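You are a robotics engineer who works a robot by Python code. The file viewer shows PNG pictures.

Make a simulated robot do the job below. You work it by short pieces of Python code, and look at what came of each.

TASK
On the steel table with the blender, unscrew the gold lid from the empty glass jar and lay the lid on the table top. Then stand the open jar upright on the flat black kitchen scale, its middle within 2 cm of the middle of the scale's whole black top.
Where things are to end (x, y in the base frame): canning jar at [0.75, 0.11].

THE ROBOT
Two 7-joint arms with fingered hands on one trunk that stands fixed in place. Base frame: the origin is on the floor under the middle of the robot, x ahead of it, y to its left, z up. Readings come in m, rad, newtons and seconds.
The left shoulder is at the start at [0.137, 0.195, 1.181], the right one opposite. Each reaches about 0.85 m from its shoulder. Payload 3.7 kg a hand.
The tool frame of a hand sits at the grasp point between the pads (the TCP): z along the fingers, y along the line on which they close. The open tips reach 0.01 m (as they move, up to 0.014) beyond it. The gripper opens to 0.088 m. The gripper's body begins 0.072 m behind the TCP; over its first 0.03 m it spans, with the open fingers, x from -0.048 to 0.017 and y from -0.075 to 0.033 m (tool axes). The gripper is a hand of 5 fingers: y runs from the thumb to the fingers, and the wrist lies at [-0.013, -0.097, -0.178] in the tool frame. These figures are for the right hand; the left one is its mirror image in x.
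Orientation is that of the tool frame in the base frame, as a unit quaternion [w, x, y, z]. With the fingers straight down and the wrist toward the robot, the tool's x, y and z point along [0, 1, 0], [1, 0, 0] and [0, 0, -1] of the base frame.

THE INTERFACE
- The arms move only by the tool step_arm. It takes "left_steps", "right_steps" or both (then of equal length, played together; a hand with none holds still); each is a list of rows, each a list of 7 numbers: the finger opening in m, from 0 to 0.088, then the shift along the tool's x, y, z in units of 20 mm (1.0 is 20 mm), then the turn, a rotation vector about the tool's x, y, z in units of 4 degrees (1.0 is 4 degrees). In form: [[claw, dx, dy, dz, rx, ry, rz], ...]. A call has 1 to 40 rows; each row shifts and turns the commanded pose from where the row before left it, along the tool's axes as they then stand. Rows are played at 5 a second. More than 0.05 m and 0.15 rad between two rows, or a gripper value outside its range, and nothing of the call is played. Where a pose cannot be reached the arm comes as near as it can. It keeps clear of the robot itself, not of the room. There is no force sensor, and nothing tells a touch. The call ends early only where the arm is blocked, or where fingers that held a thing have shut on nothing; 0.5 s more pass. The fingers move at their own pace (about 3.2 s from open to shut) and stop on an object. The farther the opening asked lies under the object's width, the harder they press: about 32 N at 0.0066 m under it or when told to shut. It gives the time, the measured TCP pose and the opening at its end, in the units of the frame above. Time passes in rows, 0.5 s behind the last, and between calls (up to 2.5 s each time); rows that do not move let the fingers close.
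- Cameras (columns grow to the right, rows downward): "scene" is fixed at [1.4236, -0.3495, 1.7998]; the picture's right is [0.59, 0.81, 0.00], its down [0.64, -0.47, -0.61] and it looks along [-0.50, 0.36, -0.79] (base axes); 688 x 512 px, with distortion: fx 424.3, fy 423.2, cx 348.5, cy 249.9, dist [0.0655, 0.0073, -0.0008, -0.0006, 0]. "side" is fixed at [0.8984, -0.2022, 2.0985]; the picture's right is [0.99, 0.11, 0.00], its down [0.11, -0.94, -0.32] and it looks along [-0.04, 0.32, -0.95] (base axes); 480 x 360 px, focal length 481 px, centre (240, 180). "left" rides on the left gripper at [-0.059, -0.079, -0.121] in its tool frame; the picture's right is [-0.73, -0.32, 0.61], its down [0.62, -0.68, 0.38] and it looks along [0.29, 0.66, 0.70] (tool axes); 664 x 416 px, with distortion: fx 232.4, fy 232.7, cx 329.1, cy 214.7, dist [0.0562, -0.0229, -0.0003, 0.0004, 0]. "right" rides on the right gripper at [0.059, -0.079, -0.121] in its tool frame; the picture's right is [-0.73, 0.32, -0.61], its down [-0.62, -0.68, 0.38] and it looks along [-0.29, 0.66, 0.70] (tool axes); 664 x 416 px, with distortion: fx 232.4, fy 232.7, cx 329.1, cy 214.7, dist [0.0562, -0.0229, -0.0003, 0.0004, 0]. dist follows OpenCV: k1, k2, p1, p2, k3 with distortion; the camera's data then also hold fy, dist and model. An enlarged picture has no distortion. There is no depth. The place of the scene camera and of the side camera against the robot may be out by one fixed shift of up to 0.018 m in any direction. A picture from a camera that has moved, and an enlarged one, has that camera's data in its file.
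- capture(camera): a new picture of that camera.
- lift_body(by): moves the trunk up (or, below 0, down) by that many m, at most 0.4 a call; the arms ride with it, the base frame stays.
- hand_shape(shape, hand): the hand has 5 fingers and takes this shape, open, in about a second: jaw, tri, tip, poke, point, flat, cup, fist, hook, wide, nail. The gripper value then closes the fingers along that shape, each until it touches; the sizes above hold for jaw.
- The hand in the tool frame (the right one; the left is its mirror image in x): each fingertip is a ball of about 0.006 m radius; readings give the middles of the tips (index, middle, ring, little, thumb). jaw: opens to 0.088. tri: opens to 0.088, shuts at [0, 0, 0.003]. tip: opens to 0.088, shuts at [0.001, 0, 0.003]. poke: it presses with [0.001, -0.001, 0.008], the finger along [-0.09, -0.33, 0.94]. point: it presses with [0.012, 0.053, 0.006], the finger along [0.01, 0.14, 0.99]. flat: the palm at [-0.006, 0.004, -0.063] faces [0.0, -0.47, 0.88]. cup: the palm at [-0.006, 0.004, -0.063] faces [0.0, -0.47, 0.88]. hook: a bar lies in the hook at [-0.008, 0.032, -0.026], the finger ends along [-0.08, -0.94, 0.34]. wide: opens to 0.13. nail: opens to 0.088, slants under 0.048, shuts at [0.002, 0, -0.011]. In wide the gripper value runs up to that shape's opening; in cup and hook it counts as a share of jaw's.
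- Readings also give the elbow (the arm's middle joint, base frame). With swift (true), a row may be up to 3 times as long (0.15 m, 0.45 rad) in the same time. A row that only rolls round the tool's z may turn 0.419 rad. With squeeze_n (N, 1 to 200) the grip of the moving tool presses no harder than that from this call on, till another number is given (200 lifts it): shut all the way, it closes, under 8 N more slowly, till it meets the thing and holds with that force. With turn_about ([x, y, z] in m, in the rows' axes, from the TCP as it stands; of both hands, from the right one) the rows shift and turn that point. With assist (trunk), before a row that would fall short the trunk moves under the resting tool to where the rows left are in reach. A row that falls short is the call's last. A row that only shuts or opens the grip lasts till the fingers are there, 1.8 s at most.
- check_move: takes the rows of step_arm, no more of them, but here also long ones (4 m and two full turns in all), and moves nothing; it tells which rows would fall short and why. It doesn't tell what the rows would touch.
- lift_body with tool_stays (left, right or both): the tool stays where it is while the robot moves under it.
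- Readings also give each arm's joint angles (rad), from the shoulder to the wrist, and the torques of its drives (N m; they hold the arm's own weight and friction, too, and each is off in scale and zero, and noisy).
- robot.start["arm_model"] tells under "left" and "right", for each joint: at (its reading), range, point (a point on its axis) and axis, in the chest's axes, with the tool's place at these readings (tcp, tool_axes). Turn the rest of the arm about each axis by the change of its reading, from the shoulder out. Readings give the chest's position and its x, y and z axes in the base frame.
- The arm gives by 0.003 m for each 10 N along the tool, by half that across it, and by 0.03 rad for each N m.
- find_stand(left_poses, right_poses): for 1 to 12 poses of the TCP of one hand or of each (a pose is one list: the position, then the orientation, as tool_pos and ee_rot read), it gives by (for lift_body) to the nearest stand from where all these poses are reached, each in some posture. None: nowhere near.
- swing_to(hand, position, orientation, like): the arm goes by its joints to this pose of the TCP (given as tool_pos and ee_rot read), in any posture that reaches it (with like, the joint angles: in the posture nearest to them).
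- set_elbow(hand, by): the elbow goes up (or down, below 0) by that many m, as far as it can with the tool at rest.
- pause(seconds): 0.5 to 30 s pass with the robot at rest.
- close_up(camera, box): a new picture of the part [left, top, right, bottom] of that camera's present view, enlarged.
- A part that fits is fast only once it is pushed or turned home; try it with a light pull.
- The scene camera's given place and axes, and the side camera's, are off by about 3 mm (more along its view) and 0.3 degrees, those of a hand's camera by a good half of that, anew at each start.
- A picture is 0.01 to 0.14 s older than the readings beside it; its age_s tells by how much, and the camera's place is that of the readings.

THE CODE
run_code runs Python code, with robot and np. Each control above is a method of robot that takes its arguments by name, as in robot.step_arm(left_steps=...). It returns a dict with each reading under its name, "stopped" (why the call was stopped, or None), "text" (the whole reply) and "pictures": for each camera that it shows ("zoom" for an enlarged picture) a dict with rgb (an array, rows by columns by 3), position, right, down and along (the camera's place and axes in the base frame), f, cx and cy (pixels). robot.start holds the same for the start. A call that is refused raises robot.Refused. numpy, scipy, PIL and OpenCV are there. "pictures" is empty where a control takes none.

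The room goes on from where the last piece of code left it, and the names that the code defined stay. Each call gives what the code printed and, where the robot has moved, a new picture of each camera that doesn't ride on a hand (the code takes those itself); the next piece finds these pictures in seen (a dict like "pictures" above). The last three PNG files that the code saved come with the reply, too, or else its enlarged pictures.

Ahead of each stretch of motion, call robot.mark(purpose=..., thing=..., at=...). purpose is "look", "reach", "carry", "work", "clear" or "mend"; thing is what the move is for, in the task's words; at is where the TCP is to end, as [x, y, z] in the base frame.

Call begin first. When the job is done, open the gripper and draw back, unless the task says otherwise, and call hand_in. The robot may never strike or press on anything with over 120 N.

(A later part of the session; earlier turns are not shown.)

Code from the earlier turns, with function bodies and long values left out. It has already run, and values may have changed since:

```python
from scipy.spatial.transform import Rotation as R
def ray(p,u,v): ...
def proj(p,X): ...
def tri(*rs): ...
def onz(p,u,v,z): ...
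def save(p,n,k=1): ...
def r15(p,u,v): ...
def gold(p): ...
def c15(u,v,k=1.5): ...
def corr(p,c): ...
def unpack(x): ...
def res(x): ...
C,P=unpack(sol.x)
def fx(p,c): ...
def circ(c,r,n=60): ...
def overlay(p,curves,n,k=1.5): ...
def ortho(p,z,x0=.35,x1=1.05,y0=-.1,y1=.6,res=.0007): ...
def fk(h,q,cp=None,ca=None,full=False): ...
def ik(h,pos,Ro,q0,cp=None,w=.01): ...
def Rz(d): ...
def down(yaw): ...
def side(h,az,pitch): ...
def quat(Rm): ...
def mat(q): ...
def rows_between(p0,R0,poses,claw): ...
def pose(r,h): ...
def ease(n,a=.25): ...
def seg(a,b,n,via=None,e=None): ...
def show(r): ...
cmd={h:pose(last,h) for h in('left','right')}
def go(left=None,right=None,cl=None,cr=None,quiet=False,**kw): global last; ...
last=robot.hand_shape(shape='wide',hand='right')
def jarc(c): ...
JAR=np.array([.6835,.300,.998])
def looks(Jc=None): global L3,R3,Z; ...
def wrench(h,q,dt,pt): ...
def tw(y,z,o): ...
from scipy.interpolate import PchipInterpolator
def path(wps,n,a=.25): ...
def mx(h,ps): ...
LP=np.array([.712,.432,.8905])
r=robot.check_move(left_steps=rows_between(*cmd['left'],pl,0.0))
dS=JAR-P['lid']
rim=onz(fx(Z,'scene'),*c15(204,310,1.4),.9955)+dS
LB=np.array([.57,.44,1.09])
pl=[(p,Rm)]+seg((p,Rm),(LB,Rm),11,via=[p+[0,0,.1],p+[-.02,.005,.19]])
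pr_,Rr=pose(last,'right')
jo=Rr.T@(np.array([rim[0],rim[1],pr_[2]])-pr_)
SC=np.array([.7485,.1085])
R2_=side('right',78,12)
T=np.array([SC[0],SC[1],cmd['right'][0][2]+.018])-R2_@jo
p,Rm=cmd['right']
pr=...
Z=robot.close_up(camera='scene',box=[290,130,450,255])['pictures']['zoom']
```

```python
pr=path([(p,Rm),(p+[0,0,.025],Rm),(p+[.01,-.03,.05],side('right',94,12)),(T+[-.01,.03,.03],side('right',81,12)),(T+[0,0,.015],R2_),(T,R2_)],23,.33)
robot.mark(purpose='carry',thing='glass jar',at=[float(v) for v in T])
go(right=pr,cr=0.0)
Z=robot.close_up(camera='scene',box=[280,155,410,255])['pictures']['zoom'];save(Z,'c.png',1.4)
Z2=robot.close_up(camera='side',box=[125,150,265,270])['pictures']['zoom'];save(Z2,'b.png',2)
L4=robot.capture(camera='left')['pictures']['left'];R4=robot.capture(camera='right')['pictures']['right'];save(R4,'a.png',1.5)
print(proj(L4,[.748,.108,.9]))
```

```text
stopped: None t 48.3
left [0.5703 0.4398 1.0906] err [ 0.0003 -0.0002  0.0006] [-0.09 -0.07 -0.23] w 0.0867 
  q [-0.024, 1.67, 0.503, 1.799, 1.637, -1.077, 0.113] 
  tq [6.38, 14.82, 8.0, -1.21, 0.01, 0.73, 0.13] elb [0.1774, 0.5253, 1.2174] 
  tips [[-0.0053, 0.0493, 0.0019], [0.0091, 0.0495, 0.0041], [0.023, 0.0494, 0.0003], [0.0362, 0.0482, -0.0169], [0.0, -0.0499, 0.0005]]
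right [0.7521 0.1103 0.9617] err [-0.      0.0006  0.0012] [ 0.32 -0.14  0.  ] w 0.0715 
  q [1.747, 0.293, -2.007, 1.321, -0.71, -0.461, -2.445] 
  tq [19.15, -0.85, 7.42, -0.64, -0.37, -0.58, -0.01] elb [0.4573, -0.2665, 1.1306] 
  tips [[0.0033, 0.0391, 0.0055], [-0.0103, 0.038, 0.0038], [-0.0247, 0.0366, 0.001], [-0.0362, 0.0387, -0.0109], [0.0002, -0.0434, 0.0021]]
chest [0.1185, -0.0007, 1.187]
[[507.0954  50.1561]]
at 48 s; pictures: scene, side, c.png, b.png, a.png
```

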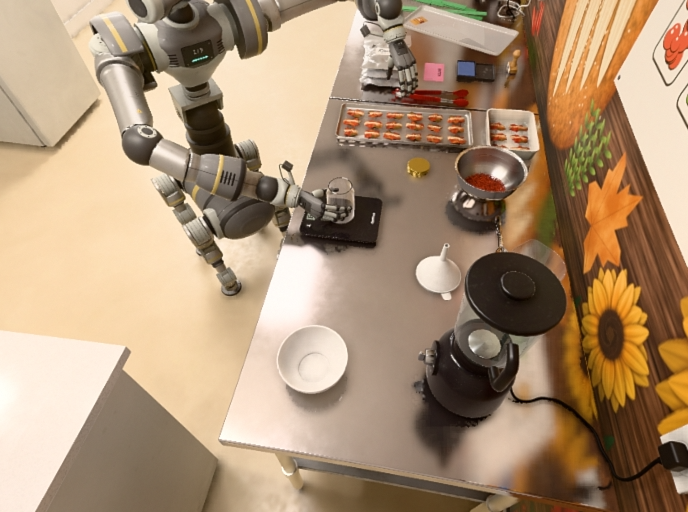

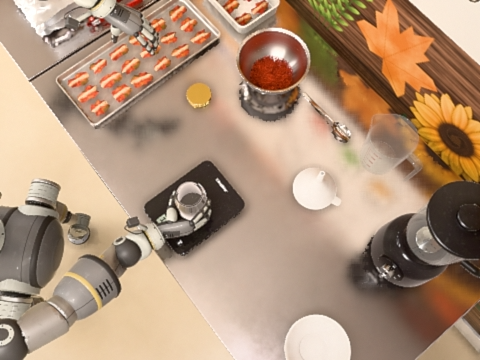

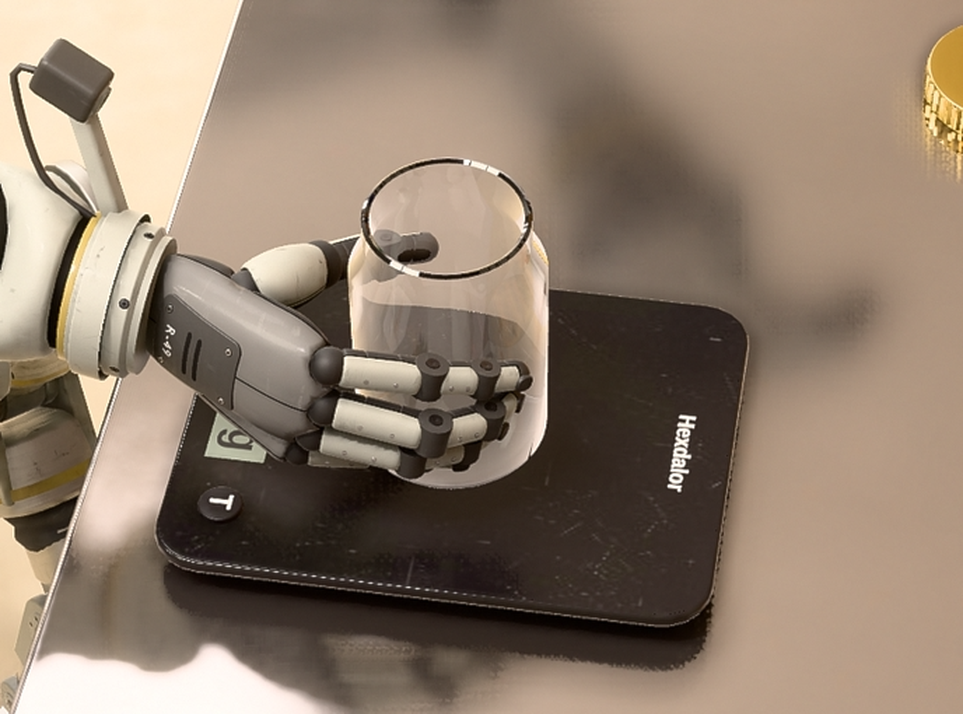

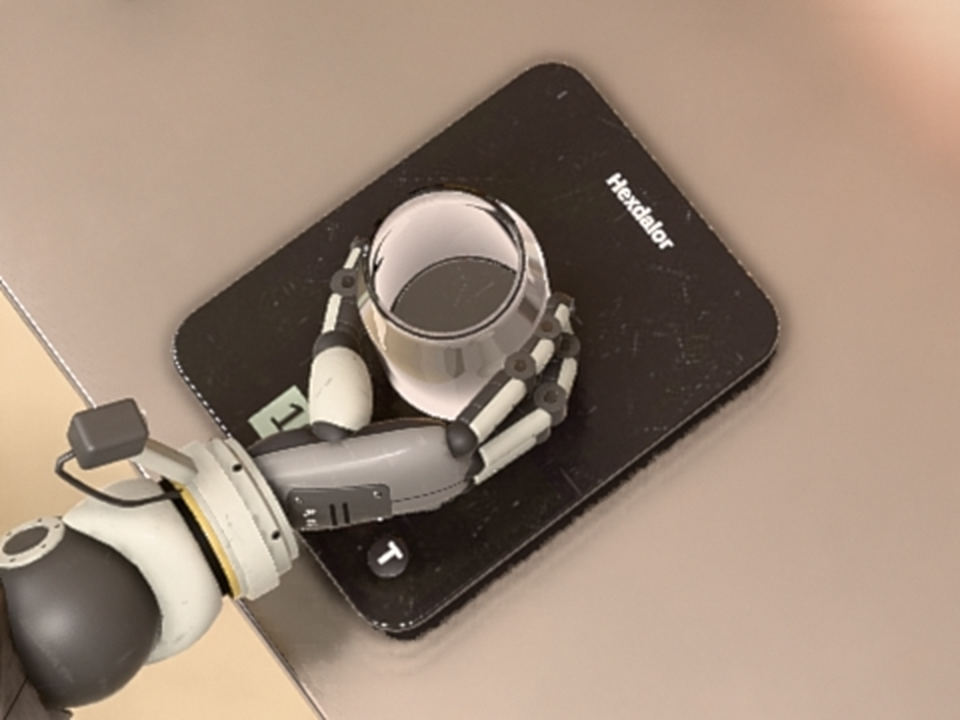

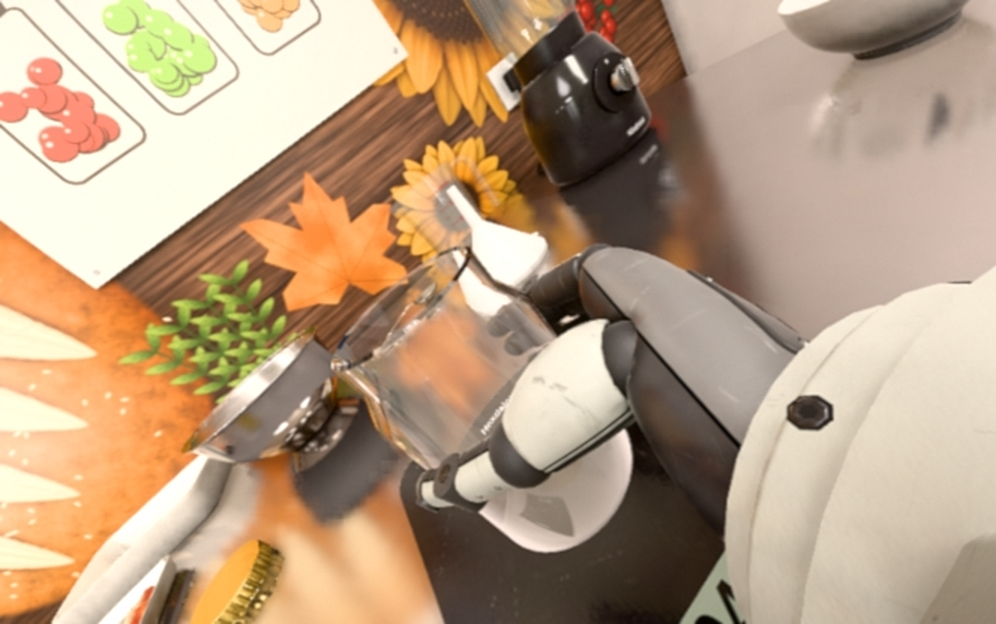

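```python
X,e=tri(ray(fx(Z,'scene'),*c15(447,217,1.4)),ray(fx(Z2,'side'),*c15(445,263,2)));print(X,e)
if np.linalg.norm(X[:2]-[.748,.108])<.008:
    p,Rm=cmd['right'];RB=p-Rm[:,2]*.17+[0,0,.05]
    robot.mark(purpose='clear',thing='glass jar',at=[float(v) for v in RB])
    pr=[(p,Rm)]+seg((p,Rm),(RB,Rm),12,via=[p-Rm[:,2]*.1])
    go(right=pr,cr=.112)
    Z=robot.close_up(camera='scene',box=[285,140,445,260])['pictures']['zoom'];save(Z,'c.png',1.4)
    Z2=robot.close_up(camera='side',box=[125,150,265,270])['pictures']['zoom']
    overlay(fx(Z2,'side'),[circ([.7476,.108,.898],.02),circ([.7476,.108,1.014],.031)],'b.png',2)
```

```text
[0.7477 0.1058 1.0143] [np.float64(0.00035237024559863026), np.float64(0.0003523702455985809)]
stopped: None t 52.5
left [0.5705 0.4406 1.0906] err [0.0005 0.0006 0.0006] [-0.09 -0.07 -0.23] w 0.0867 
  q [-0.024, 1.672, 0.503, 1.799, 1.637, -1.077, 0.113] 
  tq [7.26, 14.42, 8.17, -1.0, -0.01, 0.56, 0.14] elb [0.1774, 0.5253, 1.2174] 
  tips [[-0.0053, 0.0493, 0.0019], [0.0091, 0.0495, 0.0041], [0.023, 0.0494, 0.0003], [0.0362, 0.0482, -0.0169], [0.0, -0.0499, 0.0005]]
right [ 0.7152 -0.0538  1.0463] err [-0.0023 -0.0008  0.0004] [0.29 0.04 0.05] w 0.1127 
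  q [1.936, 0.801, -2.0, 1.728, -0.796, -0.302, -2.426] 
  tq [16.32, -1.24, 8.54, -0.4, -0.31, -0.48, -0.08] elb [0.3888, -0.4141, 1.1841] 
  tips [[0.0054, 0.062, -0.0042], [-0.0084, 0.0623, -0.004], [-0.0239, 0.062, -0.0073], [-0.0377, 0.0589, -0.0257], [-0.0001, -0.0633, -0.0062]]
chest [0.1186, -0.0007, 1.1869]
at 53 s; pictures: scene, side, c.png, b.png
```

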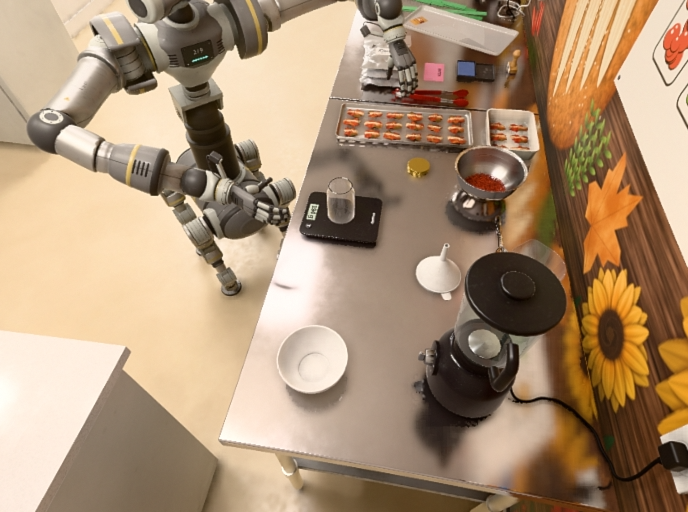

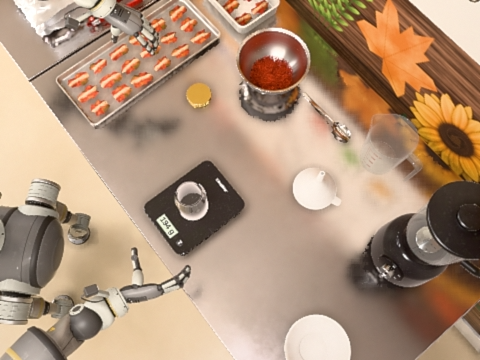

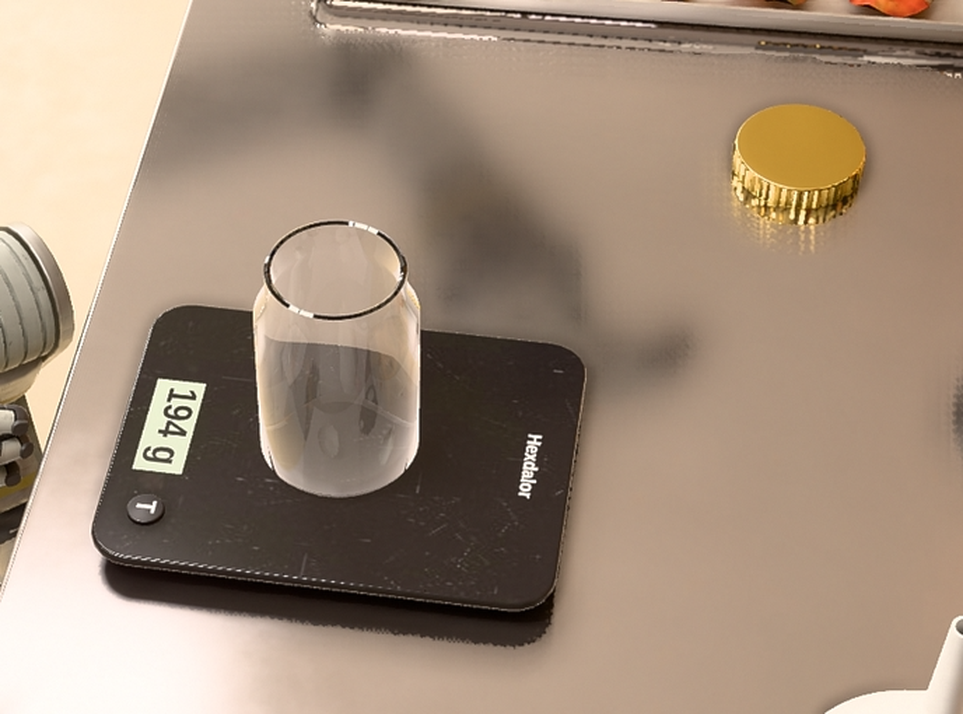

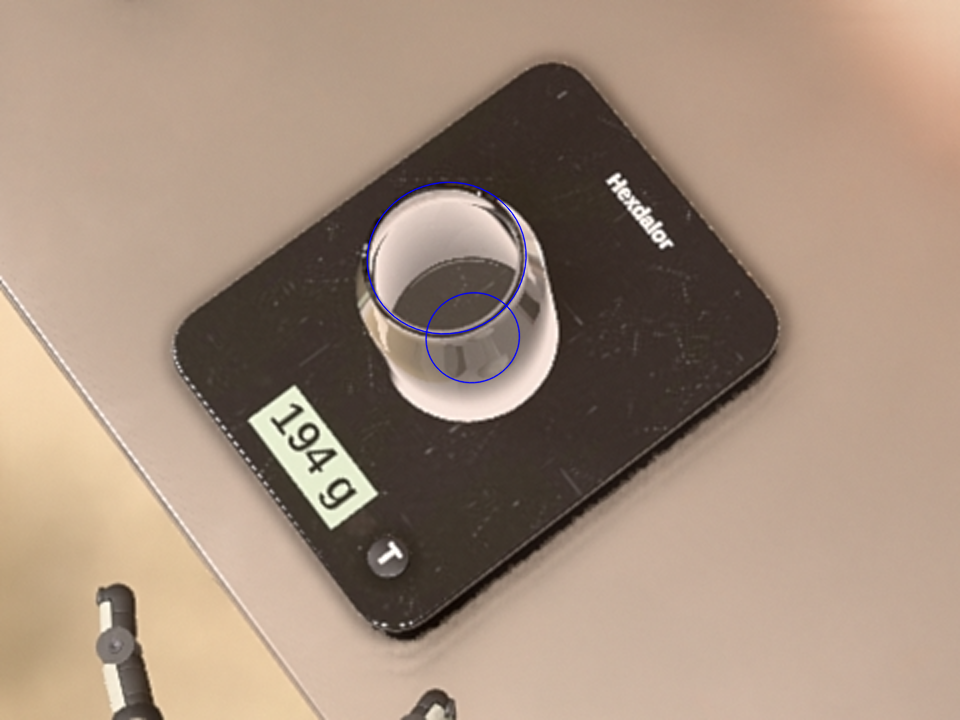

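Request:
hand_in()

```text
Handed in.
```

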